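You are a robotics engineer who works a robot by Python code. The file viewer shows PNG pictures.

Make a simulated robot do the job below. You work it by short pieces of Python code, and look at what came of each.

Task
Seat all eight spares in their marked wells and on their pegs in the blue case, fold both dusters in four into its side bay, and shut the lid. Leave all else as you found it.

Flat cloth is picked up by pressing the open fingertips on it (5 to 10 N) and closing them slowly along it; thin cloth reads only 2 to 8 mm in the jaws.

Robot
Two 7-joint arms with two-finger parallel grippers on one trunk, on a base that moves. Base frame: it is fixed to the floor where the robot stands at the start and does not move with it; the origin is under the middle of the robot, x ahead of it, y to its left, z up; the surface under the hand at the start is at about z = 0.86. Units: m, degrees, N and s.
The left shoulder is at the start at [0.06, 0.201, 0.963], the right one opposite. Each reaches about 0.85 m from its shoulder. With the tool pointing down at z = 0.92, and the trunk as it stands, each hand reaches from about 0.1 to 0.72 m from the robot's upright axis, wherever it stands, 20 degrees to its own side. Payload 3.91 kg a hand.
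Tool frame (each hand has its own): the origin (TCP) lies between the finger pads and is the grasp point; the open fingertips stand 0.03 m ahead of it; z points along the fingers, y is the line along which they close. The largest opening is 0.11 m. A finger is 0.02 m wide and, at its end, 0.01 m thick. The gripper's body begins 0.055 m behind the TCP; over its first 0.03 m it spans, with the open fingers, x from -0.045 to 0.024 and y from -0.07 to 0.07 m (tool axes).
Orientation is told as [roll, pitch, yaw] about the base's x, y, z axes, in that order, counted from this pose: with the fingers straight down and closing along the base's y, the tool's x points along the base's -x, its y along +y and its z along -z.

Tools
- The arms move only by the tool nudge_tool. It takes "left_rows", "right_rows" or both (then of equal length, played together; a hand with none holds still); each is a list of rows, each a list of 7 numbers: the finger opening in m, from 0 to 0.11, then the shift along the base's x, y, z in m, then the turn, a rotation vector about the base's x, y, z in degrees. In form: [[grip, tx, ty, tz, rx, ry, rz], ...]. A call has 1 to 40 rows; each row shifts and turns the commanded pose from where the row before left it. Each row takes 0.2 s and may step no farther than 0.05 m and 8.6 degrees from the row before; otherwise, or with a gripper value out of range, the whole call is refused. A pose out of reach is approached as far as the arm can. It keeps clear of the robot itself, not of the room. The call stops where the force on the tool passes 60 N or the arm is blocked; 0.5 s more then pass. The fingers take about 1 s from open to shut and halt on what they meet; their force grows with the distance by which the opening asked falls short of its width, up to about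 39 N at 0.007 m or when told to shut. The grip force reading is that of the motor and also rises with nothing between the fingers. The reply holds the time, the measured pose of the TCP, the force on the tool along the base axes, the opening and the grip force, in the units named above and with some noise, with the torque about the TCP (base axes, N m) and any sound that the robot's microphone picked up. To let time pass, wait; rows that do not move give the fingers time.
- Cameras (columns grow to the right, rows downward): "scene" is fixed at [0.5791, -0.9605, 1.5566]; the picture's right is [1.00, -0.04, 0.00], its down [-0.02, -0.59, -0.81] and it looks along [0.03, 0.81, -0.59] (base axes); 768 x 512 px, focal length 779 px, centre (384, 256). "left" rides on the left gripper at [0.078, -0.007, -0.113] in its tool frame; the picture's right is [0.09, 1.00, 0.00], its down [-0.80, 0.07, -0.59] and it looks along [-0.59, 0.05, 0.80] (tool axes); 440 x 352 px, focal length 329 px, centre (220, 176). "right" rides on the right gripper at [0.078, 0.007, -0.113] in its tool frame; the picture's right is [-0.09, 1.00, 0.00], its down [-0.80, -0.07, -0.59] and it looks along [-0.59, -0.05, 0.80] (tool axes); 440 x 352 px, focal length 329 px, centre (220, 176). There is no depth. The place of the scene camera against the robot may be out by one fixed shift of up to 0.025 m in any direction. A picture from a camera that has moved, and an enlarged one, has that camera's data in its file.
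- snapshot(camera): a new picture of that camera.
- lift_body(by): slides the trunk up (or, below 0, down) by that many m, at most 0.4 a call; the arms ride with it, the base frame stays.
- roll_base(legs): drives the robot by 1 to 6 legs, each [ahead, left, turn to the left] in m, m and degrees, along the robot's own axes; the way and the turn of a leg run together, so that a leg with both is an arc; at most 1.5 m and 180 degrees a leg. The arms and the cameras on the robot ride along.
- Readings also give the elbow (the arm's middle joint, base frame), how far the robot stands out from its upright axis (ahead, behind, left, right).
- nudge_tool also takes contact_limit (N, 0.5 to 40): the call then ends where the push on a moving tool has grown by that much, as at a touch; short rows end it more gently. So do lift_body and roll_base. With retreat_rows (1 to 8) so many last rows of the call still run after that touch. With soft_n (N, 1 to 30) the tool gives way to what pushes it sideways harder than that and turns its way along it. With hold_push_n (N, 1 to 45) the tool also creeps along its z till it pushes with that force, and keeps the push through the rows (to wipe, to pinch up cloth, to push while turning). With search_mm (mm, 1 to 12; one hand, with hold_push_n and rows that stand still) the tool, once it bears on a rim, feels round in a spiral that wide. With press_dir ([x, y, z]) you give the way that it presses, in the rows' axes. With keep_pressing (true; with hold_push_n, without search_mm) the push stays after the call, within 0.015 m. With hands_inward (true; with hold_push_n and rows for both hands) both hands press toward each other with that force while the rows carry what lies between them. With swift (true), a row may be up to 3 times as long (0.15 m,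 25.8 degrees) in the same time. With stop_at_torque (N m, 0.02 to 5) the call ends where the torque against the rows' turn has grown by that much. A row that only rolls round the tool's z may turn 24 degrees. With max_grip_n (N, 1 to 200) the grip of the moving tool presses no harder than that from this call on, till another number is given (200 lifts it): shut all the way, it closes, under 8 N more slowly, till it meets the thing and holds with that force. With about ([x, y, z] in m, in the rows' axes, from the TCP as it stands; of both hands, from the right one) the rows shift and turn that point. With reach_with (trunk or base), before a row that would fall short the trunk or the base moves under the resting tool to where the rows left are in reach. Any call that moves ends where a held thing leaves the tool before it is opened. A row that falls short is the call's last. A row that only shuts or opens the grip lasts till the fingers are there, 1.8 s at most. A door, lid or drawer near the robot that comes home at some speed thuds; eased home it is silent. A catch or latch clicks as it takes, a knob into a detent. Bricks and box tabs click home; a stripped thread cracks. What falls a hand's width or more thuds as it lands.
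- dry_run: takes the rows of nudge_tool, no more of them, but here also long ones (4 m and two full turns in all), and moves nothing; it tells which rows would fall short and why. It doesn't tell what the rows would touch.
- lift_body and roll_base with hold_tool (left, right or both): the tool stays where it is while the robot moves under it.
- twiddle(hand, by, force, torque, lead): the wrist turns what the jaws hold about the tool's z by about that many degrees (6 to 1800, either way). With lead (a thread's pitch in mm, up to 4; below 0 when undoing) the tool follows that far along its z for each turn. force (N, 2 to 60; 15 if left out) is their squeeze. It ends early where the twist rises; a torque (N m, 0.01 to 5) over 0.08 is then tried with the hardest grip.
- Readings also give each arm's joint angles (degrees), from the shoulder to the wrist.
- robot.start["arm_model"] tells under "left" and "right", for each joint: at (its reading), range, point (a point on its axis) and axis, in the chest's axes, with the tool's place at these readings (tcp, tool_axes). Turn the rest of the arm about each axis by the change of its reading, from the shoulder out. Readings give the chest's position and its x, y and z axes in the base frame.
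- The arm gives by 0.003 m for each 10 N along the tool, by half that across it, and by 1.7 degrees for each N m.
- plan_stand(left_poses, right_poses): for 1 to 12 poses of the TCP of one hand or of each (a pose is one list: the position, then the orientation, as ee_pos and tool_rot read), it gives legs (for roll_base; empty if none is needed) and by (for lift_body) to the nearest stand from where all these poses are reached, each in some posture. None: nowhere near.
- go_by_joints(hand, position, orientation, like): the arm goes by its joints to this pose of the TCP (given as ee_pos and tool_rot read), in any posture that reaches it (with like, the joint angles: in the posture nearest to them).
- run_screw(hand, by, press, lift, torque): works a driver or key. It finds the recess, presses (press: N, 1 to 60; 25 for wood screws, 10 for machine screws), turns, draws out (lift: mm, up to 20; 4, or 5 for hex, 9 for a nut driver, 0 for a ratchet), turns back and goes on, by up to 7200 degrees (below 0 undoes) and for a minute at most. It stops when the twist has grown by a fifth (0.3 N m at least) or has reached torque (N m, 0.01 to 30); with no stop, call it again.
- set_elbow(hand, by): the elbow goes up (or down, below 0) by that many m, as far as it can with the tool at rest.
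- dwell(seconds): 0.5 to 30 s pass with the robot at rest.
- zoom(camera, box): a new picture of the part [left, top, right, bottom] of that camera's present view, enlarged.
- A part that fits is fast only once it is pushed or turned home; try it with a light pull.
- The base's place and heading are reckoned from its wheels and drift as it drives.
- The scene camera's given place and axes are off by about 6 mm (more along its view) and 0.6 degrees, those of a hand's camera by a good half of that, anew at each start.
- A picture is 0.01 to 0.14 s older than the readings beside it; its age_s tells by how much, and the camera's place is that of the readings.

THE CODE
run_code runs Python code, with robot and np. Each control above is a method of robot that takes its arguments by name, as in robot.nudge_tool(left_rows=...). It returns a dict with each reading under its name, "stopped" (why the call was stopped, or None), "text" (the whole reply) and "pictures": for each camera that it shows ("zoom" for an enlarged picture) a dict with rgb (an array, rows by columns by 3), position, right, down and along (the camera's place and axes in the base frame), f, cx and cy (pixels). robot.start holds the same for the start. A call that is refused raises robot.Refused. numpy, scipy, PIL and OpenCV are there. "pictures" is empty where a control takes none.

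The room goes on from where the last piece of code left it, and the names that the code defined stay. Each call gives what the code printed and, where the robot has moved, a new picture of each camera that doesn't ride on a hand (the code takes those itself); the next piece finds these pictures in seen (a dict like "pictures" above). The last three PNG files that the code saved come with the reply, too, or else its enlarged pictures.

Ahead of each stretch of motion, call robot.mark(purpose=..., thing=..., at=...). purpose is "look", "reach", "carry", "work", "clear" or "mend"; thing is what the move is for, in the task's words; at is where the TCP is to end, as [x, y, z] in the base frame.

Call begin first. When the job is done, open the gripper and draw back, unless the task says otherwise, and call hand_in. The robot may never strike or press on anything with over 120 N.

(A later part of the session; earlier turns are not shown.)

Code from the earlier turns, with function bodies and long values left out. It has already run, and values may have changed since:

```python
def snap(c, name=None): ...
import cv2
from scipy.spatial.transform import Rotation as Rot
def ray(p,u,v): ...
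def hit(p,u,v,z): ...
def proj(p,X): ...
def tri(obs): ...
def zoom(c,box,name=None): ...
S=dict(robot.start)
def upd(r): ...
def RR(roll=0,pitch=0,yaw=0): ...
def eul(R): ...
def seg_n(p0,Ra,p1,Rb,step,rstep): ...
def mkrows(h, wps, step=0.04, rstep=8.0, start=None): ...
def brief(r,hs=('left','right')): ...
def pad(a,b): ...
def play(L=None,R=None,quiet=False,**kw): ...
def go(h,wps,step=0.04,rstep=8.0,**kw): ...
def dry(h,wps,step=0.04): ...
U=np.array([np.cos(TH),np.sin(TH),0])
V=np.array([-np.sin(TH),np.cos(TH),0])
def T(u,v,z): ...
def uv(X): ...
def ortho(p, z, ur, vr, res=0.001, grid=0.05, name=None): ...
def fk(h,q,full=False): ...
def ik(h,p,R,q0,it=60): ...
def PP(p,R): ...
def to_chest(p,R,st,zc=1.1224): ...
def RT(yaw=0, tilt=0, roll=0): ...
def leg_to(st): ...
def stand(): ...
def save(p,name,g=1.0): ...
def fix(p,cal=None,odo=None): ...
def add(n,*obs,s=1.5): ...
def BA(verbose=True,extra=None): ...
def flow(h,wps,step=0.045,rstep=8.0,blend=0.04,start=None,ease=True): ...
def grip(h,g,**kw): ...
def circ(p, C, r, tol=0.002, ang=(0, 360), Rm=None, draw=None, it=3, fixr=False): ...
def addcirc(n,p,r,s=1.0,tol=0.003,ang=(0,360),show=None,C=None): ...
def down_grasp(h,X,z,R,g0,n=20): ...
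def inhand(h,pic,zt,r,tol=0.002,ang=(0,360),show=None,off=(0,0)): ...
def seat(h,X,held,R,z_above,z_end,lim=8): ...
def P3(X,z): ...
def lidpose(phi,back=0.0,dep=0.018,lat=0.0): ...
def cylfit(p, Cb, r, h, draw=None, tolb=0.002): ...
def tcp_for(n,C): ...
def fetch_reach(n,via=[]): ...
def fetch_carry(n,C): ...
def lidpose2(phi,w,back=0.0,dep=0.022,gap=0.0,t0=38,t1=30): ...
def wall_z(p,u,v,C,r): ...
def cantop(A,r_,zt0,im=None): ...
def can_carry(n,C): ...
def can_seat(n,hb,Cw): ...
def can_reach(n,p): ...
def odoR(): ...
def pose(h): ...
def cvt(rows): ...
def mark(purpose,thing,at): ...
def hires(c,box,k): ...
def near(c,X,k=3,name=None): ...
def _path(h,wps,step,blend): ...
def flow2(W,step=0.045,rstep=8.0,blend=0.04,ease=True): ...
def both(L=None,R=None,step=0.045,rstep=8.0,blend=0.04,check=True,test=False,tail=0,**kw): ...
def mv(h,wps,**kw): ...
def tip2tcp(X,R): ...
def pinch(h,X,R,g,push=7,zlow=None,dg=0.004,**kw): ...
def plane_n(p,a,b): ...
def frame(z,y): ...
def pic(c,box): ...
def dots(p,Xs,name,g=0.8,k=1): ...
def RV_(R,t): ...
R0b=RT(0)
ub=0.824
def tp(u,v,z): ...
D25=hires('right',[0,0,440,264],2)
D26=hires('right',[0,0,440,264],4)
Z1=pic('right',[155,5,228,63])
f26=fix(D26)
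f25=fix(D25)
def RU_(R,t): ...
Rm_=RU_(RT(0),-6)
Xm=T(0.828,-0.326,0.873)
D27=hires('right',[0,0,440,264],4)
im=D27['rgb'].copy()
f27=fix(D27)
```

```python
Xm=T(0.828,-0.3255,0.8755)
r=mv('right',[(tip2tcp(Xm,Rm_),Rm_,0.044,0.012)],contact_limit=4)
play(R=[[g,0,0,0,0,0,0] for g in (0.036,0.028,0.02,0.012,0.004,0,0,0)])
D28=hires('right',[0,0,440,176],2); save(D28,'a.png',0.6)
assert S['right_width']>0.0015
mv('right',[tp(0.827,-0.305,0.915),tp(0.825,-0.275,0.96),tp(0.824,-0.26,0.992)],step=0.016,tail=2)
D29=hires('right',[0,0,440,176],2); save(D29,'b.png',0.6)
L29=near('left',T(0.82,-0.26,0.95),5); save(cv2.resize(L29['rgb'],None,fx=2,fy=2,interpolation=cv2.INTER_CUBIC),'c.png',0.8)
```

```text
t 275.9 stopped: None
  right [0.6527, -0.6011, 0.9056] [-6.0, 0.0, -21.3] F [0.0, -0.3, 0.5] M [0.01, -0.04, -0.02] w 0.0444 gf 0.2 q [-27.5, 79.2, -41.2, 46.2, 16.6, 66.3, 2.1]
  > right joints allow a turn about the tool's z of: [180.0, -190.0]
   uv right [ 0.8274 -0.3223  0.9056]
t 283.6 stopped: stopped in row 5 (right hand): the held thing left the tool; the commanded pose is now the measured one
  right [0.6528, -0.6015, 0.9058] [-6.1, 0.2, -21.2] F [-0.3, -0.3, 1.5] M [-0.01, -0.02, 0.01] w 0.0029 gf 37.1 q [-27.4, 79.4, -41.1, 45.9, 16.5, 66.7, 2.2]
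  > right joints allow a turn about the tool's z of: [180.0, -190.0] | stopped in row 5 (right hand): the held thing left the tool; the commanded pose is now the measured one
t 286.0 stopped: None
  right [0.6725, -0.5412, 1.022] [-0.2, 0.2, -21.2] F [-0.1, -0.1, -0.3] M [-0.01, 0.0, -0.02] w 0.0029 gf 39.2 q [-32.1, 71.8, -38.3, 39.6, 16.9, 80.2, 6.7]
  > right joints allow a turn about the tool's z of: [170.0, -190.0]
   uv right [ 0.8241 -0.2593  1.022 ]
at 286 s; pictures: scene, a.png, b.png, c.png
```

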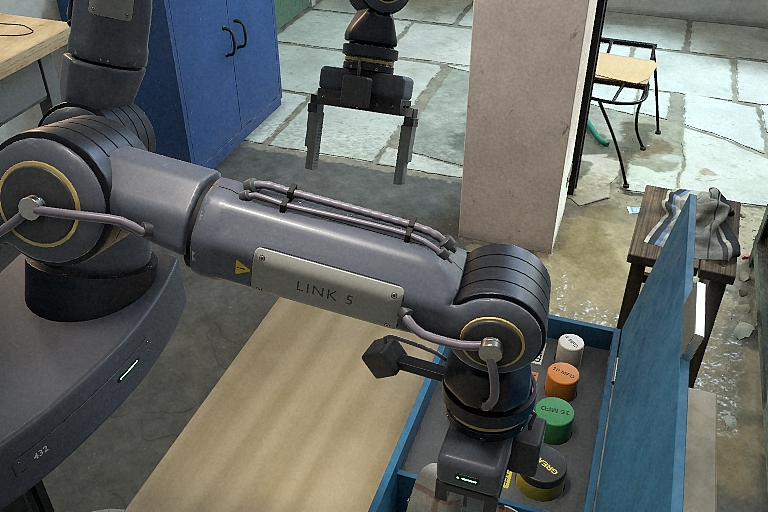

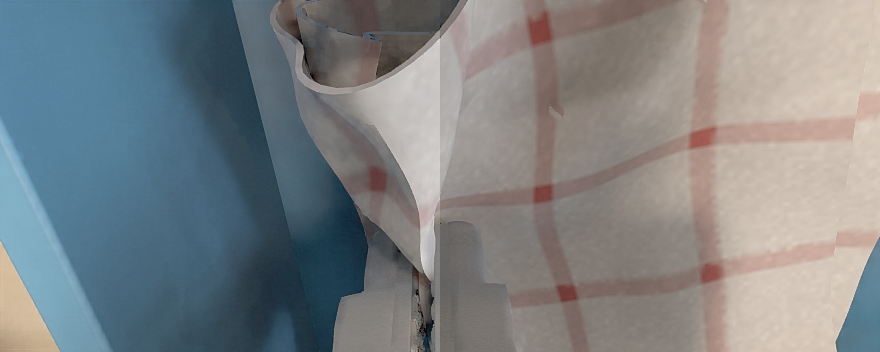

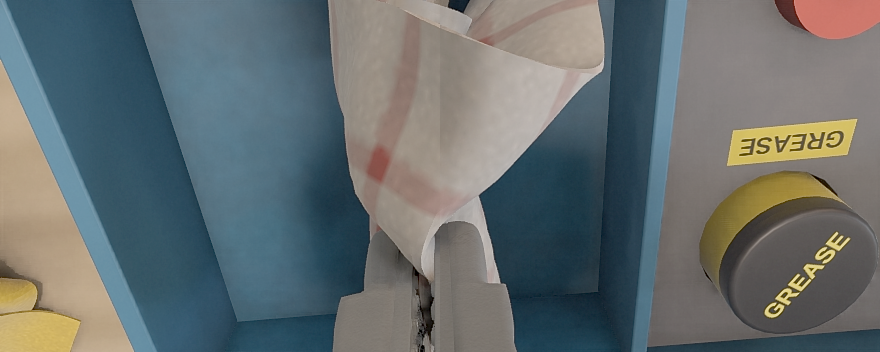

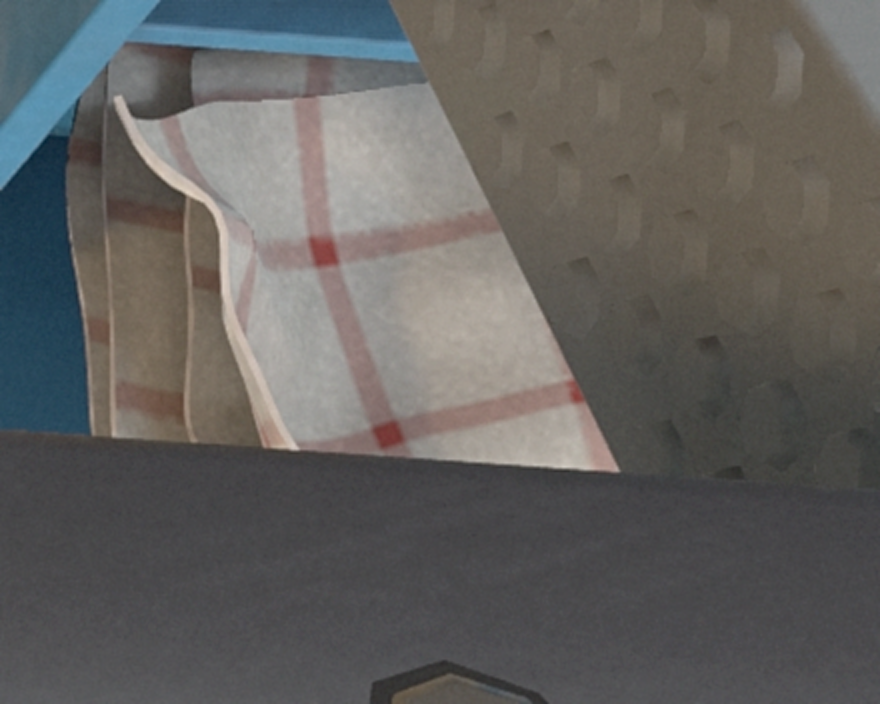

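```python
w2=[tp(ub,-0.219,0.989),tp(ub,-0.236,0.976),tp(ub,-0.268,0.950),tp(ub,-0.298,0.92),tp(ub,-0.319,0.895),tp(ub,-0.333,0.881)]
mark('mend','folded checked duster, laid again in the bay',w2[-1][0])
mv('right',w2,step=0.014,blend=0.008)
D30=hires('right',[0,0,440,264],2); save(D30,'a.png',0.6)
```

```text
t 289.6 stopped: None
  right [0.6454, -0.6101, 0.9122] [0.2, -0.1, -21.2] F [-0.4, 0.4, 3.5] M [0.02, 0.02, -0.02] w 0.0029 gf 38.7 q [-24.5, 75.2, -37.4, 49.6, 18.5, 64.5, -2.4]
  > right joints allow a turn about the tool's z of: [190.0, -190.0]
   uv right [ 0.8238 -0.3333  0.9122]
at 290 s; pictures: scene, a.png
```

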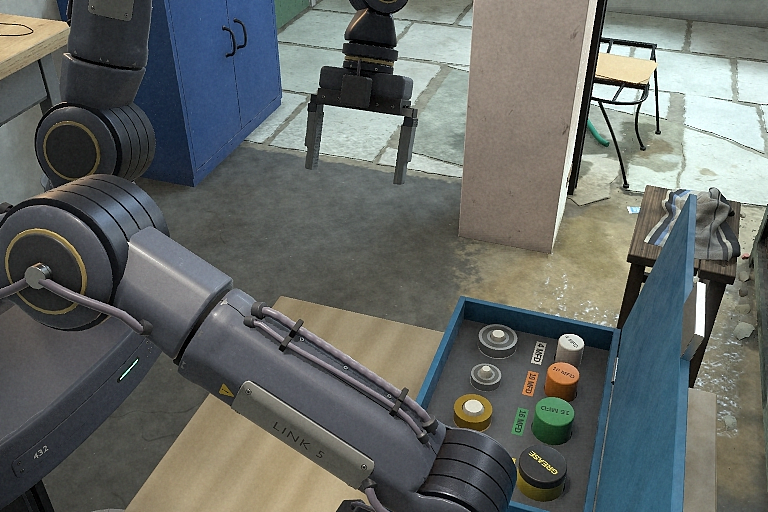

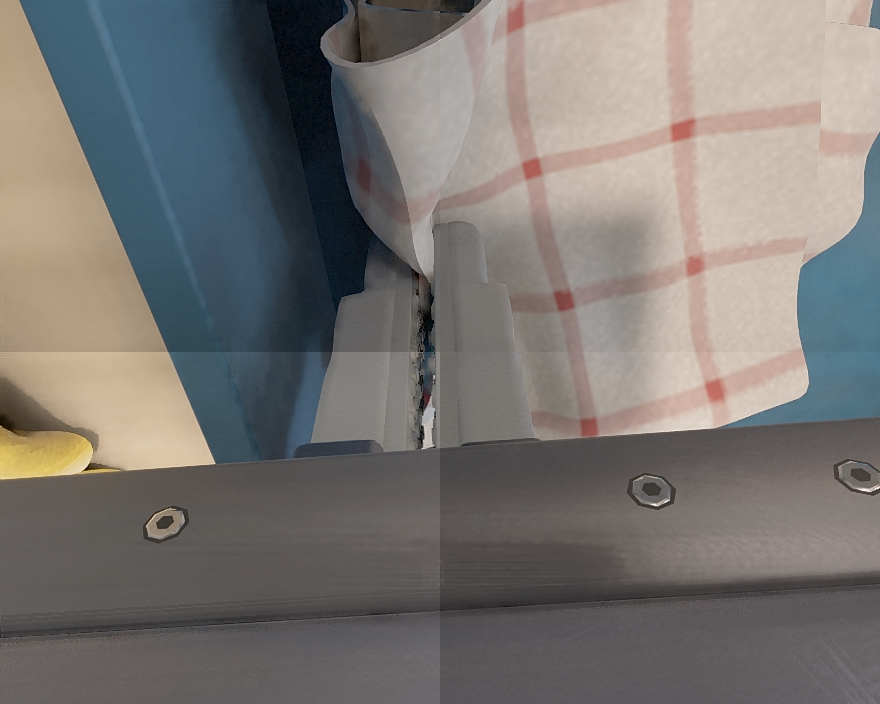

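```python
mark('clear','checked duster',T(0.765,-0.31,1.08))
grip('right',0.014,quiet=True)
p,R=pose('right')
mv('right',[(P3(p,0.99),None,0.014,0.025),(T(0.765,-0.31,1.08),RT(0),0.11)],blend=0.02)
D31=hires('right',[0,0,440,264],4); save(D31,'a.png',0.7)
save(ortho(fix(D31),0.878,(0.71,0.93),(-0.38,-0.16),0.0003,0.05),'b.png',0.7)
```

```text
t 292.4 stopped: None
  right [0.5989, -0.5664, 1.0795] [0.0, -0.1, -21.3] F [-0.2, -0.3, -0.1] M [0.04, -0.03, 0.0] w 0.1095 gf 0.1 q [-39.0, 55.7, -42.4, 61.8, 14.7, 75.3, 0.8]
  > right joints allow a turn about the tool's z of: [190.0, -190.0]
   uv right [ 0.7647 -0.3095  1.0795]
at 292 s; pictures: scene, a.png, b.png
```

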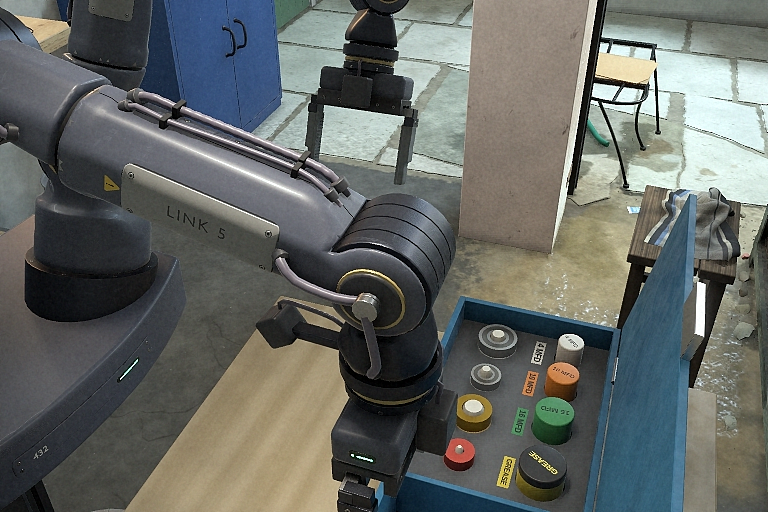

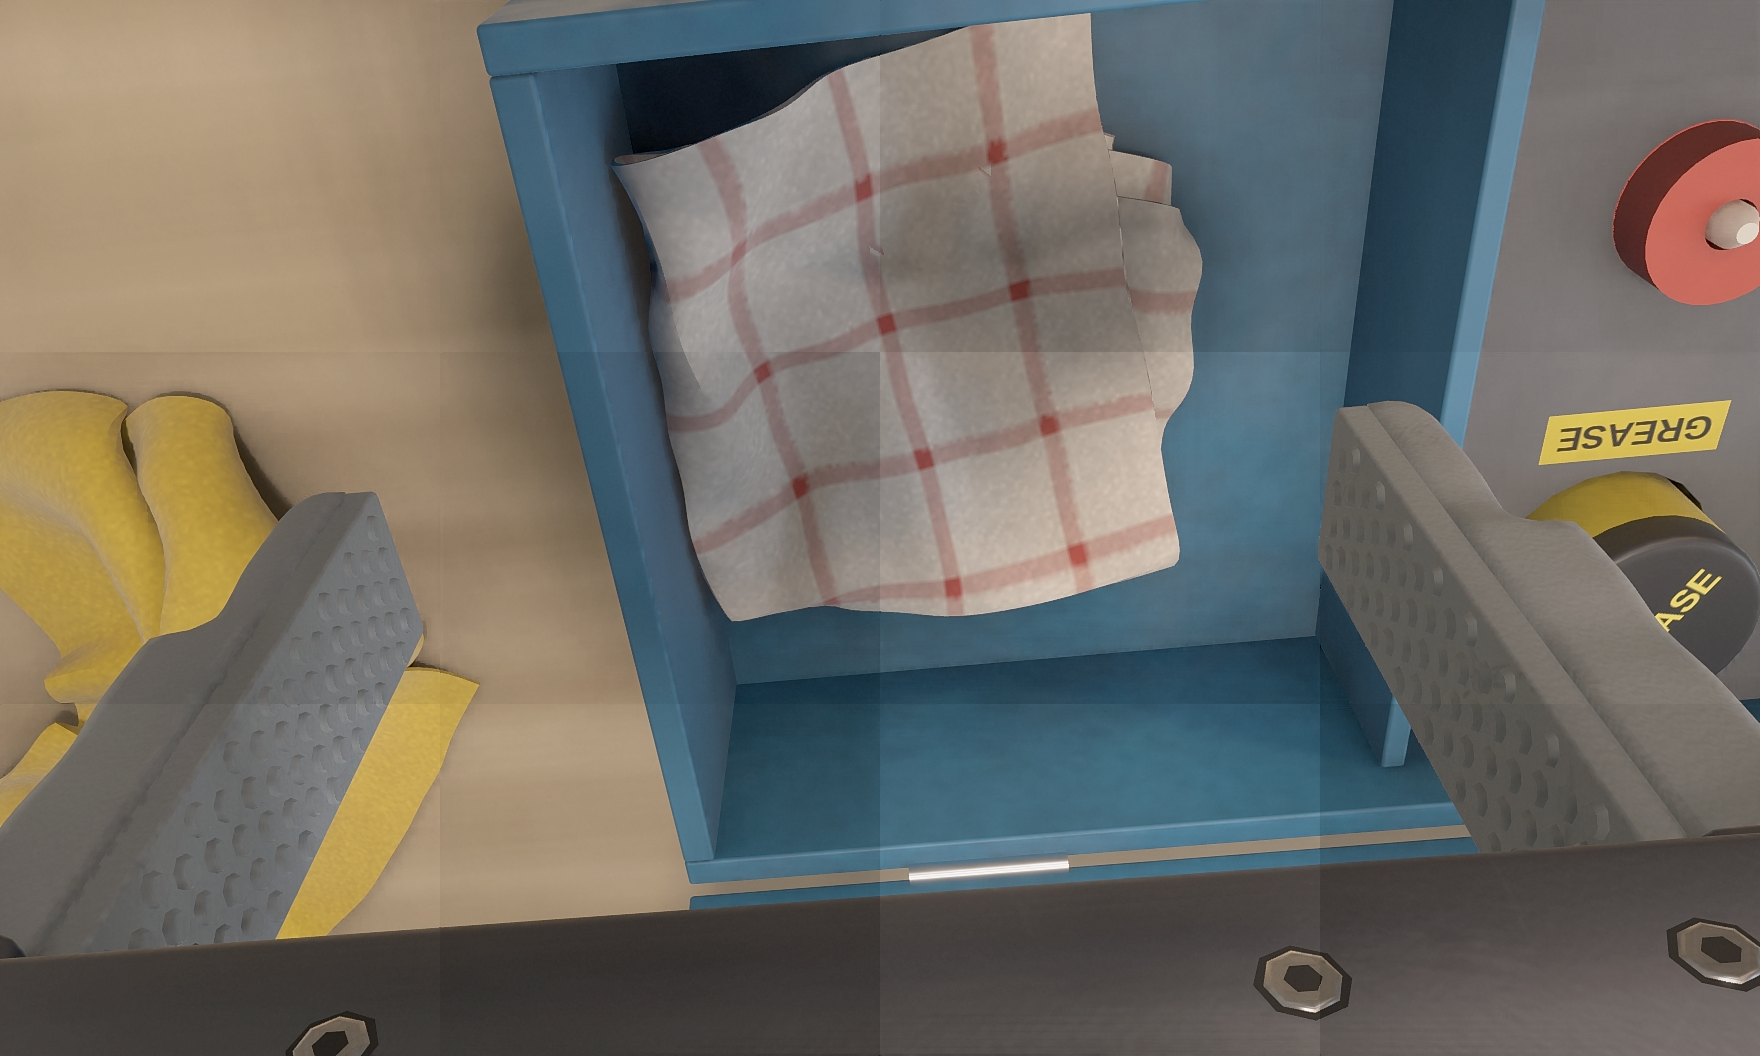

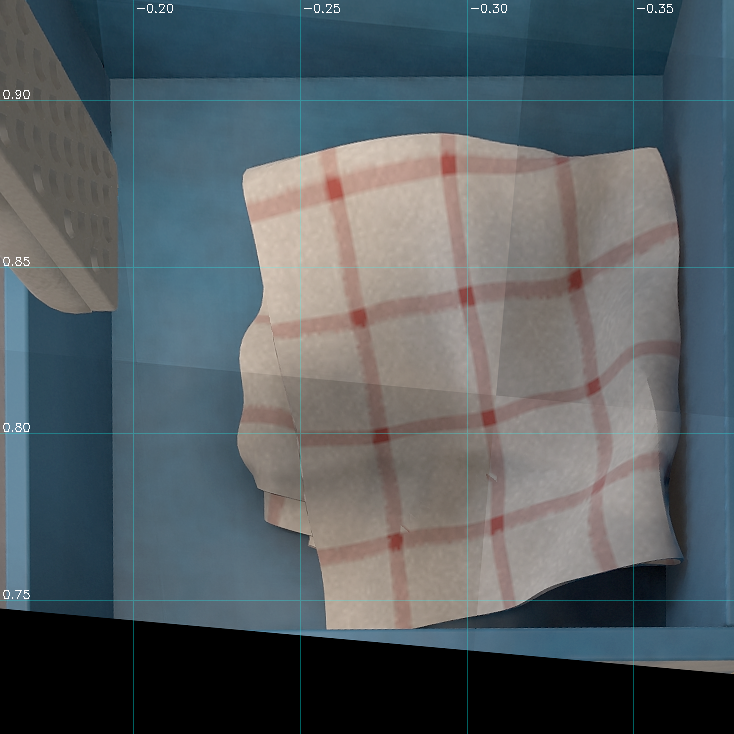

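```python
Z2=pic('right',[240,0,330,72]); save(cv2.resize(Z2['rgb'],None,fx=2.5,fy=2.5,interpolation=cv2.INTER_CUBIC),'a.png',0.7)
f31=fix(D31);f30=fix(D30)
for n,a,b in (('x1 near',(995,152),(682,130)),('x1 mid',(1019,290),(695,266)),('x2 near',(864,188),(532,168))):
    print(n,uv(hit(f31,*a,0.882)))
for n,(u,v),z in (('second',(1178,208),0.876),('third',(1171,164),0.872),('fourth',(1113,135),0.869),('top hem at line1',(983,26),0.882),('top edge',(1090,14),0.882)): print(n,uv(hit(f31,u,v,z)))
```

```text
x1 near [ 0.7664 -0.2792  0.882 ]
x1 mid [ 0.7978 -0.2747  0.882 ]
x2 near [ 0.7715 -0.3088  0.882 ]
second [ 0.7841 -0.237   0.876 ]
third [ 0.7753 -0.2382  0.872 ]
fourth [ 0.7685 -0.2512  0.869 ]
top hem at line1 [ 0.7411 -0.2809  0.882 ]
top edge [ 0.7408 -0.2585  0.882 ]
at 292 s; pictures: a.png
```

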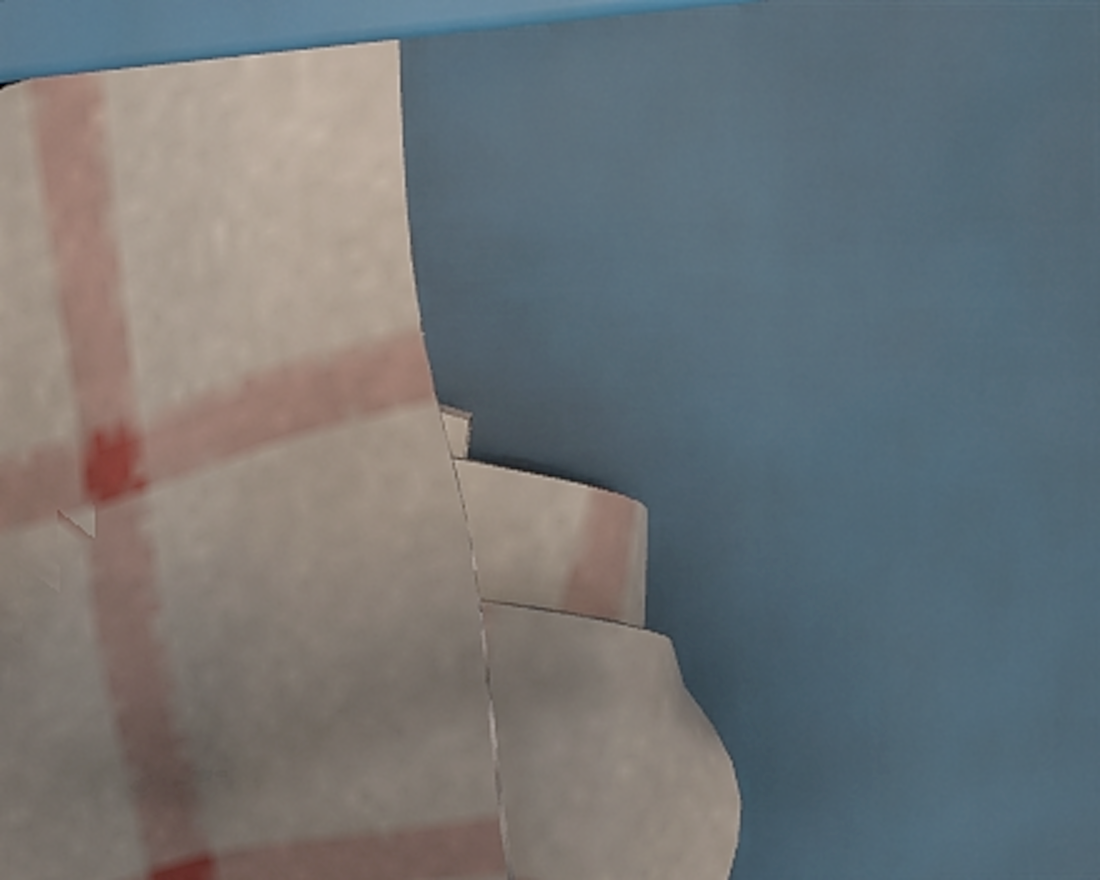

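```python
Xs=T(0.752,-0.270,0.869)
mark('mend','checked duster, top corner smoothed onto the others',tip2tcp(T(0.764,-0.246,0.869),R0b))
mv('right',[(tip2tcp(Xs,R0b)+[0,0,0.09],R0b,0.0,0.02),(tip2tcp(Xs,R0b)+[0,0,0.02],R0b,0.0,0.02)],tail=1)
assert S['right_width']<0.004
r=mv('right',[(tip2tcp(Xs,R0b)-[0,0,0.004],R0b,0.0,0.006)],contact_limit=3)
d=T(0.012,0.024,0)/6
play(R=cvt([[0.0,0,0,0,0,0,0]]+[[0.0,*d,0,0,0]]*6),hold_push_n=3); print(uv(pose('right')[0]))
p,R=pose('right')
mark('reach','yellow duster',T(0.775,-0.33,1.08))
mv('right',[(P3(p,0.96),None,0.0,0.025),(P3(p,1.02),None,0.06),(T(0.755,-0.31,1.08),RT(0),0.11)],blend=0.02)
D32=hires('right',[0,0,440,264],4); save(D32,'a.png',0.7)
save(ortho(fix(D32),0.878,(0.71,0.93),(-0.38,-0.16),0.0003,0.05),'b.png',0.7)
```

```text
t 294.8 stopped: None
  right [0.6018, -0.5246, 0.9189] [-0.1, 0.0, -21.3] F [-0.2, -0.2, 0.2] M [0.03, -0.02, 0.0] w 0.0 gf 23.4 q [-37.9, 68.7, -37.6, 70.8, 19.4, 54.6, 1.9]
  > right joints allow a turn about the tool's z of: [190.0, -210.0]
   uv right [ 0.7522 -0.2695  0.9189]
t 296.6 stopped: stopped in row 5 (right hand): the force on the tool changed by as much as was asked; the commanded pose now lies on the row's line, as far along as the tool got
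  right [0.6015, -0.5248, 0.9007] [-0.1, -0.1, -21.3] F [0.3, -0.5, 2.1] M [-0.01, -0.06, 0.0] w 0.0 gf 23.9 q [-36.9, 70.4, -36.7, 70.8, 19.6, 52.5, 1.7]
  > right joints allow a turn about the tool's z of: [190.0, -210.0] | stopped in row 5 (right hand): the force on the tool changed by as much as was asked; the commanded pose now lies on the row's line, as far along as the tool got
   uv right [ 0.752  -0.2698  0.9007]
t 298.4 stopped: None
  right [0.6205, -0.5075, 0.9011] [-0.2, 0.0, -21.3] F [-1.2, -1.3, 3.0] M [-0.05, 0.01, -0.01] w 0.0 gf 23.5 q [-37.5, 73.2, -36.4, 65.4, 19.5, 55.5, 4.7]
  > right joints allow a turn about the tool's z of: [190.0, -210.0]
[ 0.7634 -0.2467  0.9011]
t 300.3 stopped: None
  right [0.59, -0.5629, 1.0789] [0.4, -0.2, -21.2] F [-0.3, -0.2, -0.2] M [0.03, -0.04, -0.02] w 0.1098 gf 0.1 q [-39.9, 53.9, -41.8, 65.1, 13.9, 73.6, 0.9]
  > right joints allow a turn about the tool's z of: [190.0, -200.0]
   uv right [ 0.7551 -0.3094  1.0789]
at 300 s; pictures: scene, a.png, b.png
```

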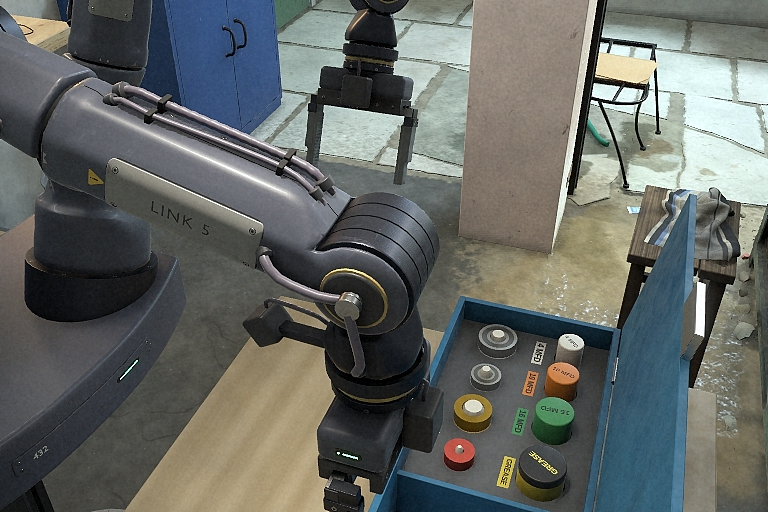

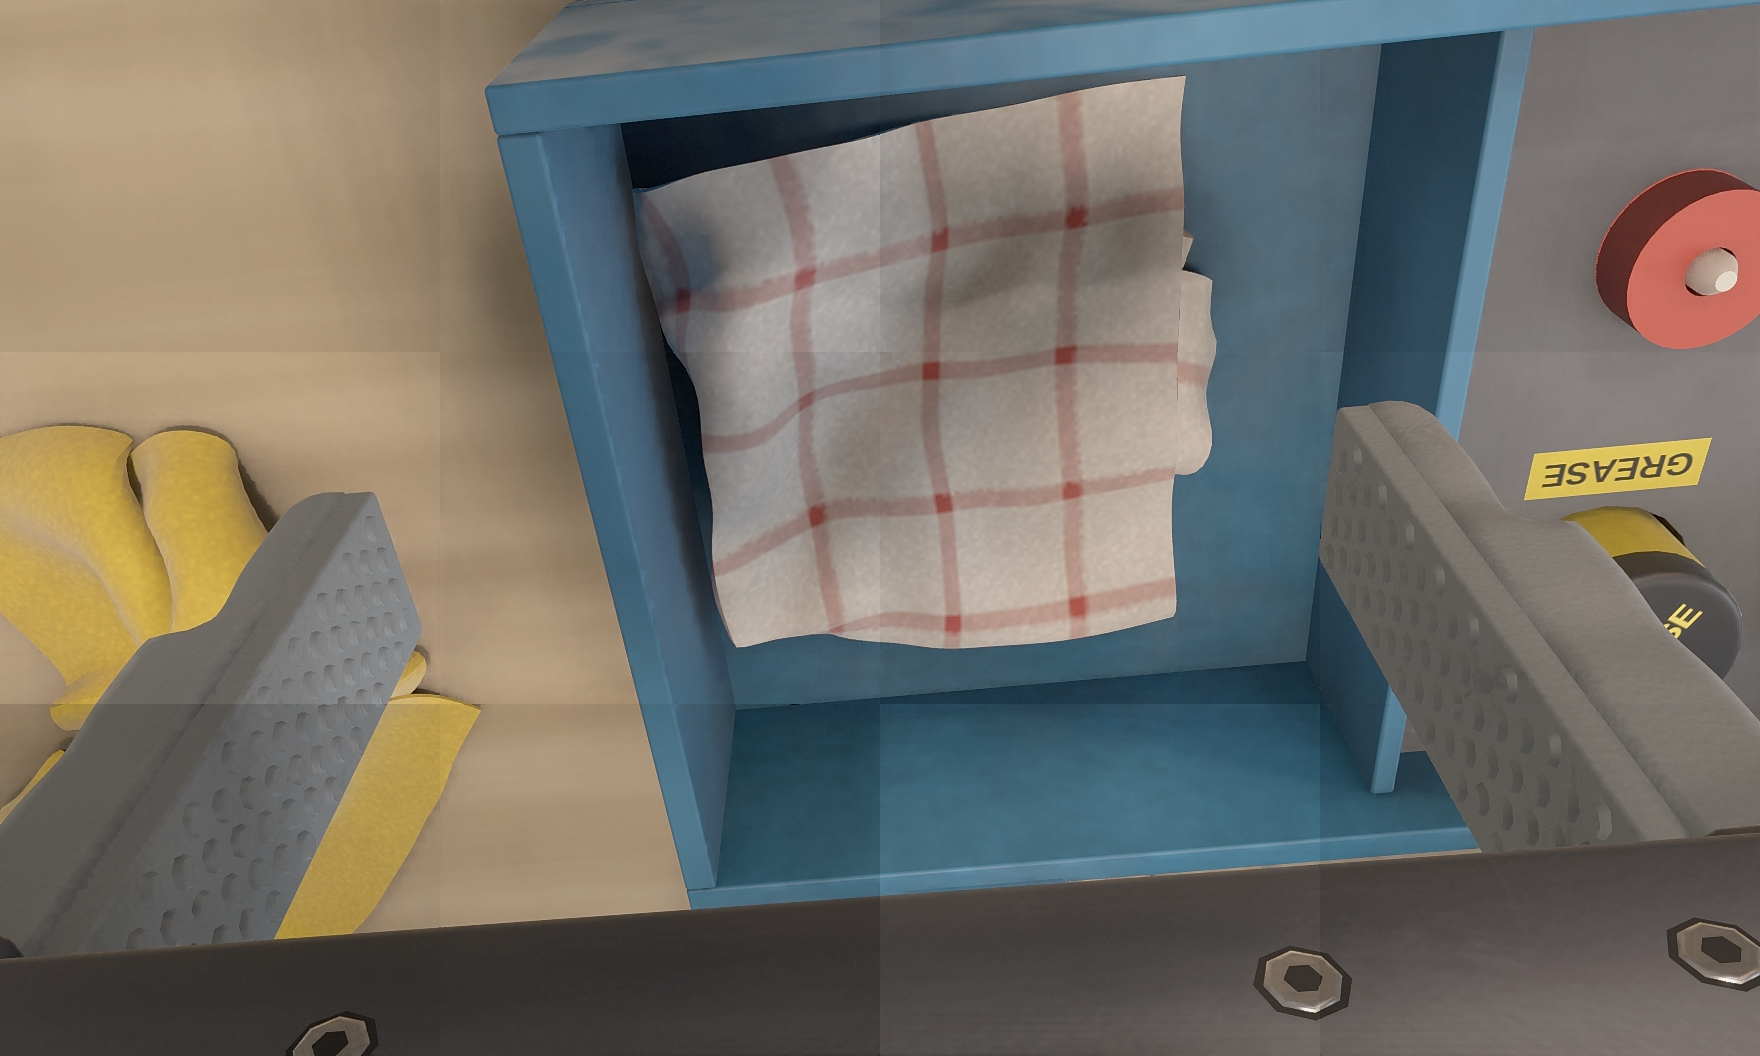

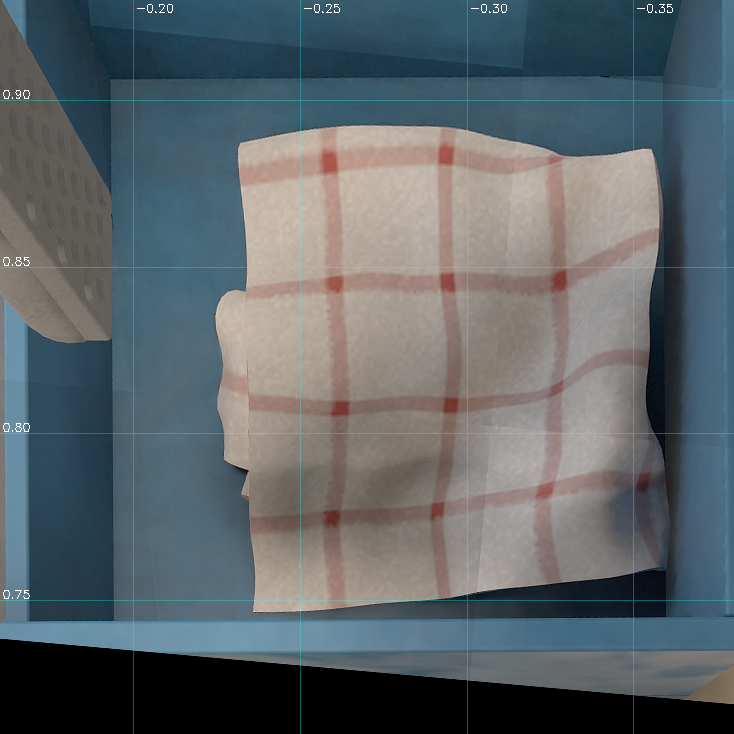

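```python
Xs=T(0.754,-0.2585,0.869)
mark('mend','checked duster, top corner set on the others',tip2tcp(T(0.786,-0.252,0.882),R0b))
mv('right',[(tip2tcp(Xs,R0b)+[0,0,0.10],R0b,0.026,0.025),(tip2tcp(Xs,R0b)+[0,0,0.022],R0b,0.026,0.025)],tail=1,quiet=True)
pinch('right',Xs,R0b,0.026,push=6,dg=0.005)
D33=hires('right',[0,0,440,176],2); save(D33,'a.png',0.6)
assert S['right_width']>0.001
mv('right',[tp(0.762,-0.256,0.905),tp(0.785,-0.25,0.912),tp(0.79,-0.249,0.884)],step=0.012,blend=0.012)
D34=hires('right',[0,0,440,264],2); save(D34,'b.png',0.6)
```

```text
t 304.0 stopped: stopped in row 5 (right hand): the force on the tool changed by as much as was asked; the commanded pose now lies on the row's line, as far along as the tool got
  right [0.6073, -0.515, 0.9007] [0.0, -0.2, -21.3] F [0.1, -0.9, 1.5] M [-0.04, -0.01, 0.0] w 0.0258 gf 0.2 q [-37.4, 71.2, -36.1, 69.6, 19.3, 52.9, 3.2]
  > right joints allow a turn about the tool's z of: [190.0, -210.0] | stopped in row 5 (right hand): the force on the tool changed by as much as was asked; the commanded pose now lies on the row's line, as far along as the tool got
   uv right [ 0.7538 -0.2585  0.9007]
t 305.9 stopped: None
  right [0.6069, -0.5152, 0.9001] [-0.4, -0.4, -21.5] F [-2.0, -1.3, 7.5] M [-0.05, -0.01, -0.03] w 0.0022 gf 38.7 q [-37.6, 71.3, -36.3, 69.6, 19.1, 52.7, 3.6]
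  > right joints allow a turn about the tool's z of: [190.0, -210.0]
   uv [ 0.7535 -0.2588  0.9001]
t 308.0 stopped: None
  right [0.6445, -0.5186, 0.9112] [0.1, 0.0, -21.1] F [0.0, -0.2, 0.9] M [0.03, -0.05, -0.01] w 0.0022 gf 39.3 q [-34.3, 75.0, -35.7, 56.9, 18.1, 60.7, 5.4]
  > right joints allow a turn about the tool's z of: [180.0, -200.0]
   uv right [ 0.7898 -0.2484  0.9112]
at 308 s; pictures: scene, a.png, b.png
```

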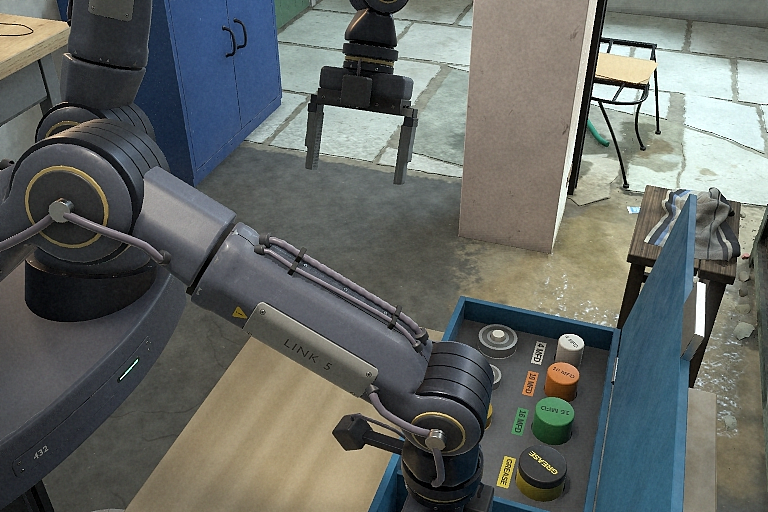

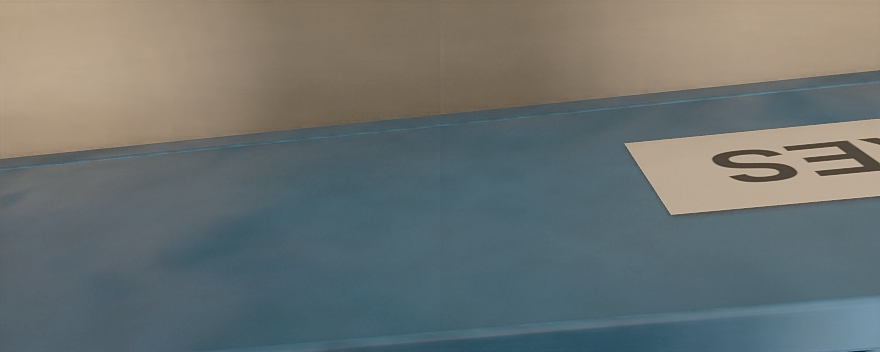

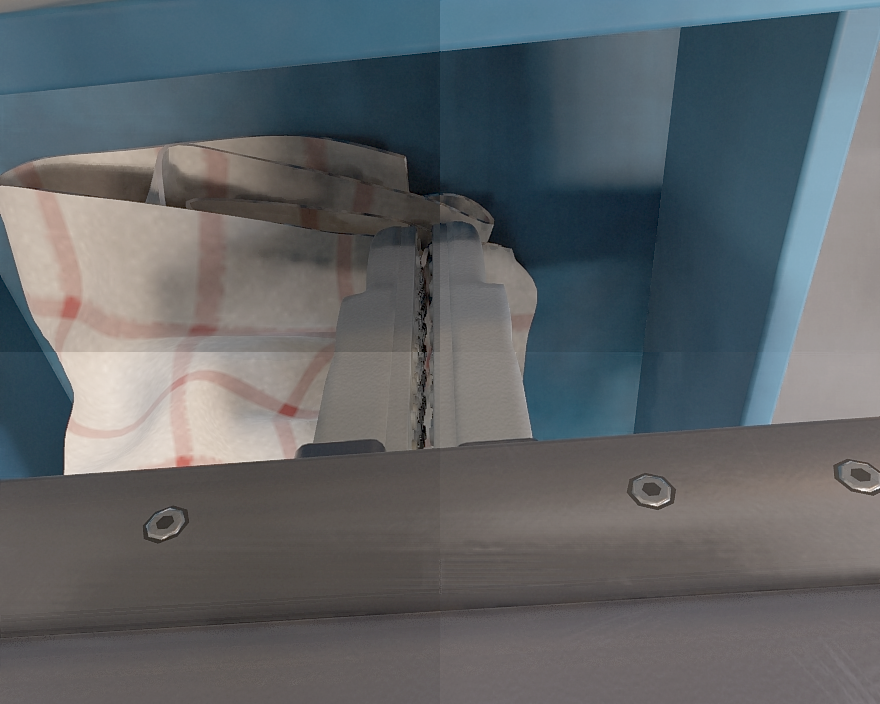

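```python
import inspect
print(pose('right'))
print(uv(pose('right')[0]))
```

```text
(array([ 0.642 , -0.5228,  0.9112]), array([[-0.9302,  0.367 ,  0.0006],
       [ 0.367 ,  0.9302,  0.0016],
       [ 0.    ,  0.0017, -1.    ]]))
[ 0.7898 -0.2484  0.9112]
at 308 s; pictures: none, as the robot has not moved
```

```python
mark('clear','checked duster',T(0.755,-0.33,1.09))
grip('right',0.024)
p,R=pose('right')
mv('right',[(P3(p,0.99),RT(0),0.024,0.03),(T(0.755,-0.33,1.09),RT(0),0.09)])
a=hires('right',[0,0,440,352],2); save(a,'a.png',0.8)
ortho(fix(a),0.89,(0.68,1.0),(-0.6,-0.1),0.0006,0.05,'b.png');
```

```text
t 313.1 stopped: None
  right [0.6449, -0.519, 0.9119] [0.3, 0.2, -21.1] F [-0.2, -0.4, 0.1] M [0.05, -0.02, 0.0] w 0.0241 gf 0.0 q [-34.1, 75.0, -35.5, 56.6, 18.2, 61.0, 5.3]
  > right joints allow a turn about the tool's z of: [180.0, -200.0]
t 314.9 stopped: None
  right [0.5817, -0.5814, 1.09] [0.1, -0.2, -21.3] F [0.0, -0.2, 0.0] M [0.03, 0.0, 0.0] w 0.0903 gf 0.1 q [-38.4, 51.9, -41.5, 65.2, 12.1, 74.6, -0.2]
  > right joints allow a turn about the tool's z of: [190.0, -190.0]
   uv right [ 0.7541 -0.3297  1.09  ]
at 315 s; pictures: scene, a.png, b.png
```

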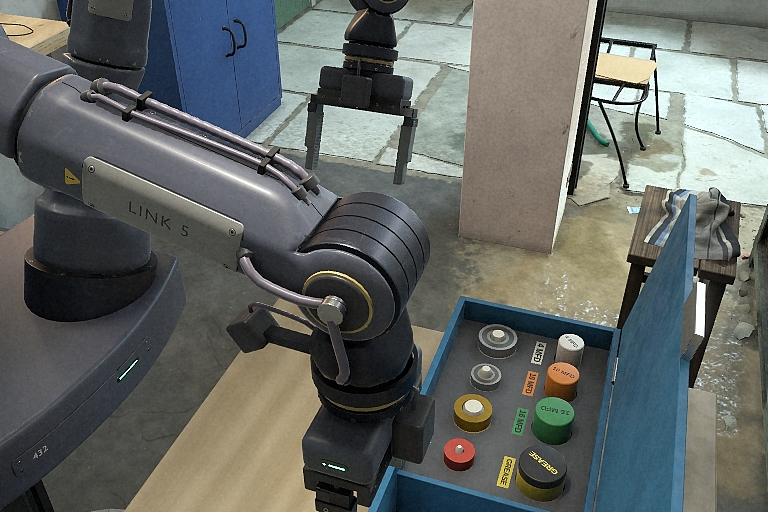

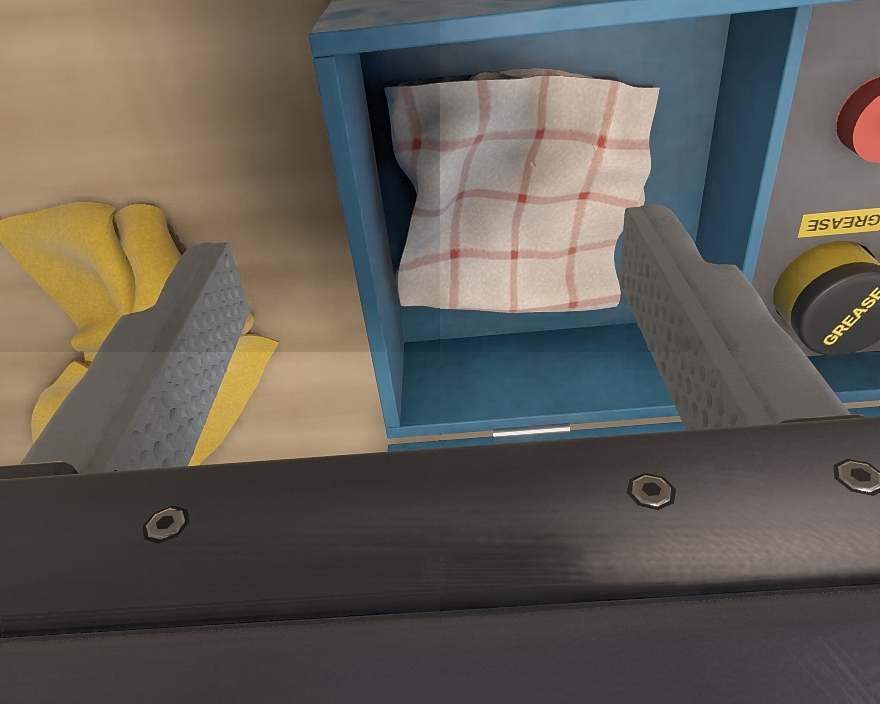

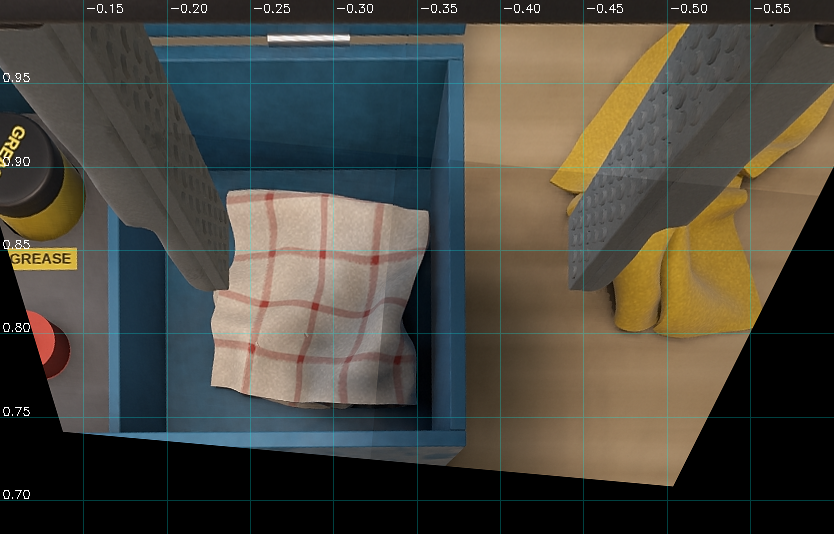

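```python
mark('reach','yellow duster',T(0.83,-0.56,0.89))
mv('right',[(T(0.79,-0.48,1.05),RT(0),0.09),(T(0.82,-0.56,0.975),RT(0),0.08)])
a=hires('right',[0,0,440,352],3); save(a,'a.png',0.8); ya=a
ortho(fix(a),0.862,(0.76,1.02),(-0.68,-0.42),0.0003,0.02,'b.png');
```

```text
t 317.5 stopped: None
  right [0.5601, -0.8205, 0.9748] [0.1, 0.0, -21.4] F [-0.2, -0.2, -0.2] M [0.02, -0.01, -0.01] w 0.0802 gf 0.0 q [-3.8, 65.7, -37.7, 40.3, 14.9, 74.9, -21.3]
  > right joints allow a turn about the tool's z of: [200.0, -160.0]
   uv right [ 0.8207 -0.5603  0.9748]
at 318 s; pictures: scene, a.png, b.png
```

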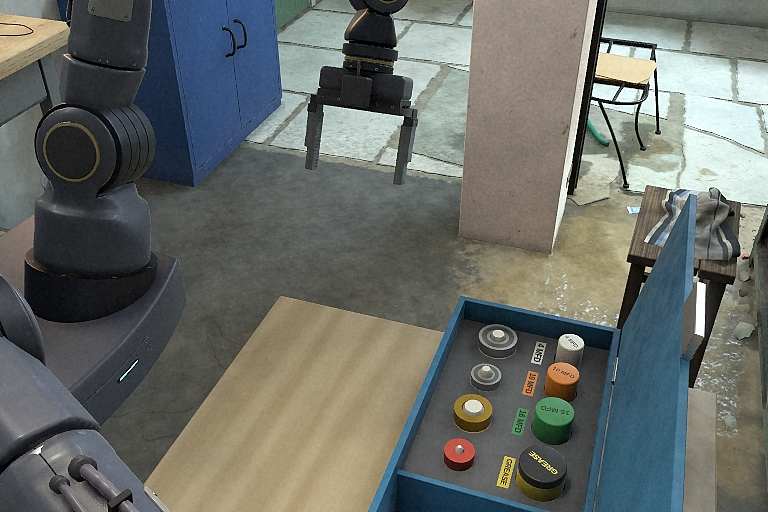

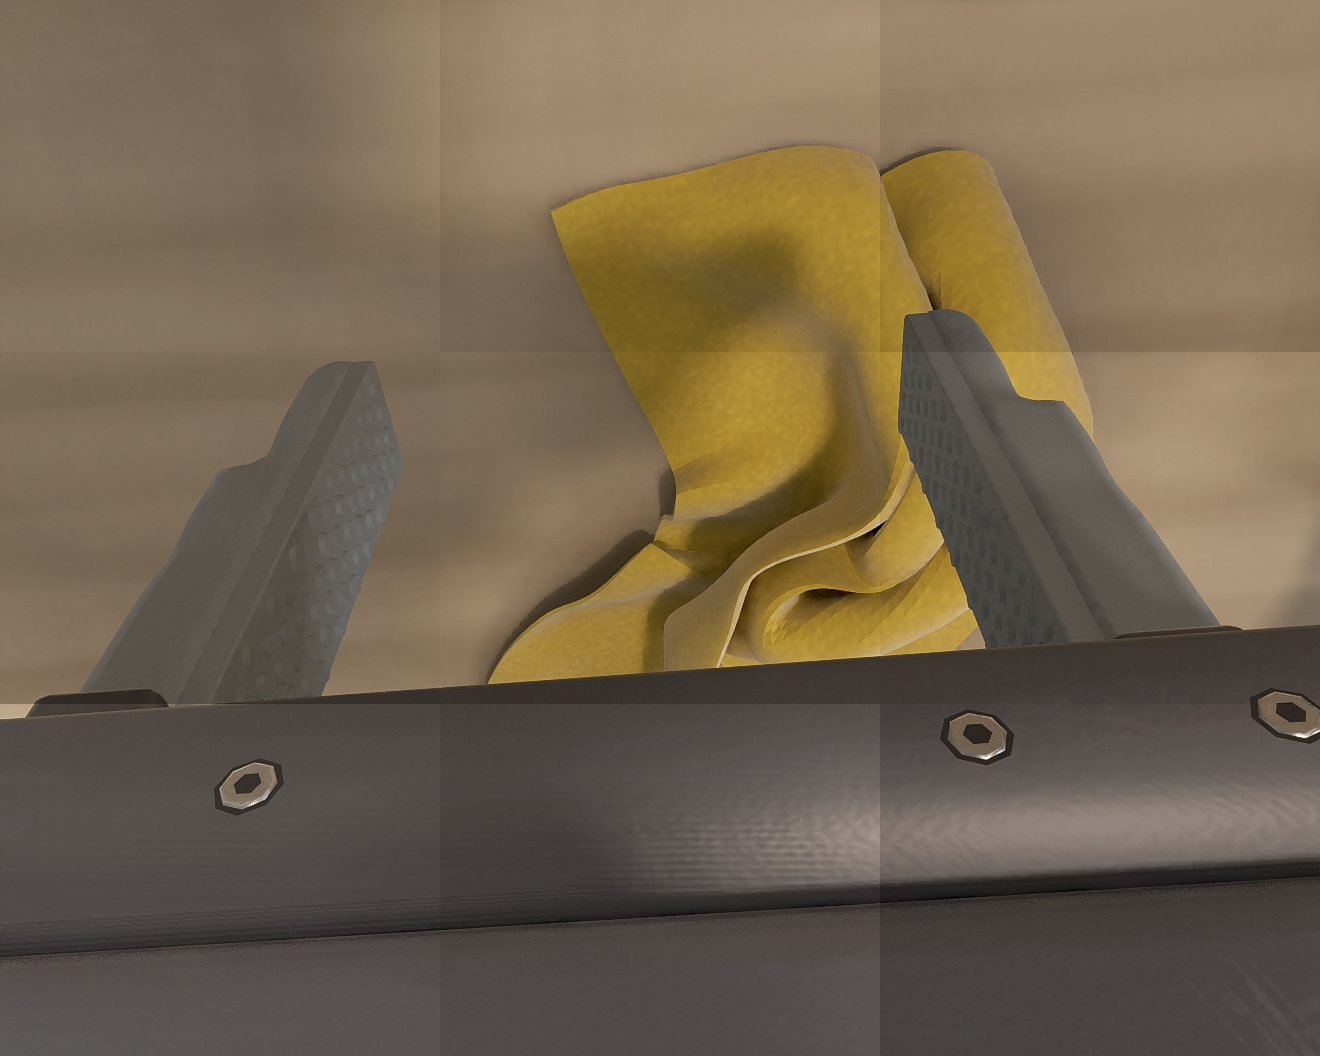

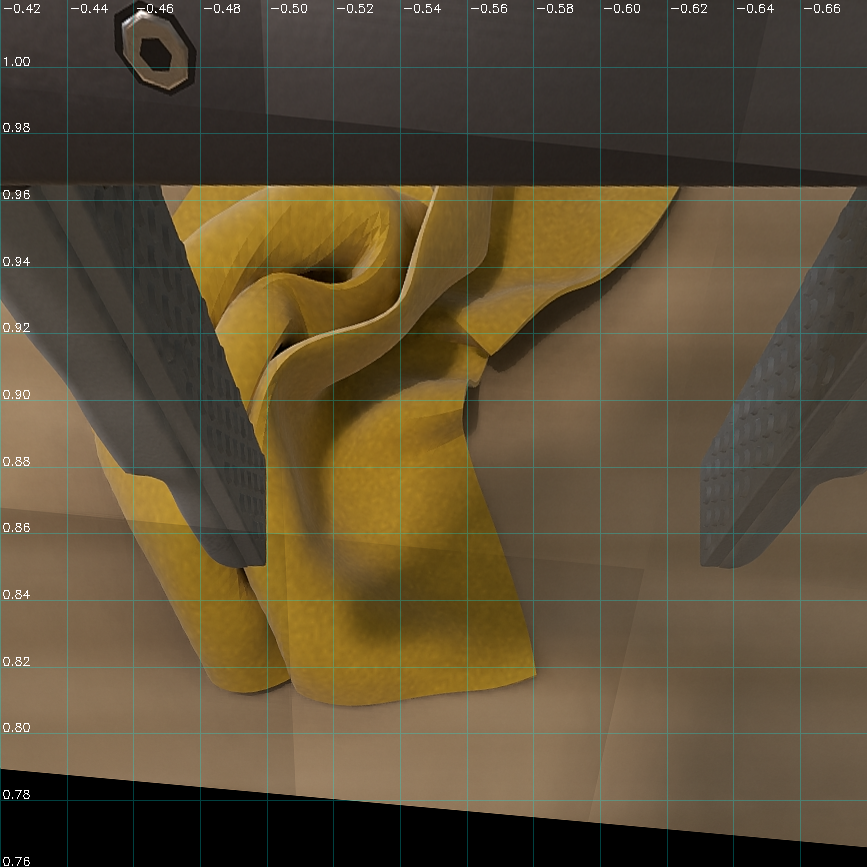

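```python
C1=hit(fix(ya),553,210,0.862); print(uv(C1))
a15=np.radians(15); e1=np.cos(a15)*U+np.sin(a15)*V; e2=-np.sin(a15)*U+np.cos(a15)*V
X=P3(C1+0.012*e1+0.0205*e2,0.862); print(uv(X))
Ry=RT(15)
mark('reach','yellow duster',tip2tcp(X,Ry))
p=tip2tcp(X,Ry)
r=mv('right',[(p+[0,0,0.035],Ry,0.026,0.02)])
pinch('right',X,Ry,0.025,push=7)
near('right',X,3,'a.png');
```

```text
[ 0.8173 -0.5802  0.862 ]
[ 0.8236 -0.5573  0.862 ]
t 318.9 stopped: None
  right [0.564, -0.8186, 0.9265] [-0.4, 0.4, -5.9] F [-0.2, -0.1, 0.0] M [0.0, -0.02, 0.0] w 0.0255 gf 0.0 q [-1.8, 69.5, -34.4, 40.4, 12.5, 70.2, -35.3]
  > right joints allow a turn about the tool's z of: [220.0, -150.0]
   uv right [ 0.8236 -0.5571  0.9265]
t 321.3 stopped: stopped in row 6 (right hand): the force on the tool changed by as much as was asked; the commanded pose now lies on the row's line, as far along as the tool got
  right [0.5638, -0.819, 0.8919] [0.1, -0.3, -6.5] F [-0.1, -0.3, 0.8] M [0.05, -0.01, 0.01] w 0.0245 gf 0.0 q [-0.1, 72.2, -33.2, 40.7, 13.1, 66.5, -35.3]
  > right joints allow a turn about the tool's z of: [220.0, -150.0] | stopped in row 6 (right hand): the force on the tool changed by as much as was asked; the commanded pose now lies on the row's line, as far along as the tool got
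   uv right [ 0.8236 -0.5576  0.8919]
t 324.6 stopped: None
  right [0.5645, -0.8189, 0.8916] [-0.1, -0.3, -6.4] F [0.0, 0.3, 6.8] M [0.04, -0.01, -0.01] w 0.0 gf 30.2 q [-0.1, 72.5, -33.2, 40.3, 12.9, 66.7, -35.1]
  > right joints allow a turn about the tool's z of: [220.0, -150.0]
   uv [ 0.8242 -0.5572  0.8916]
at 325 s; pictures: scene, a.png
```

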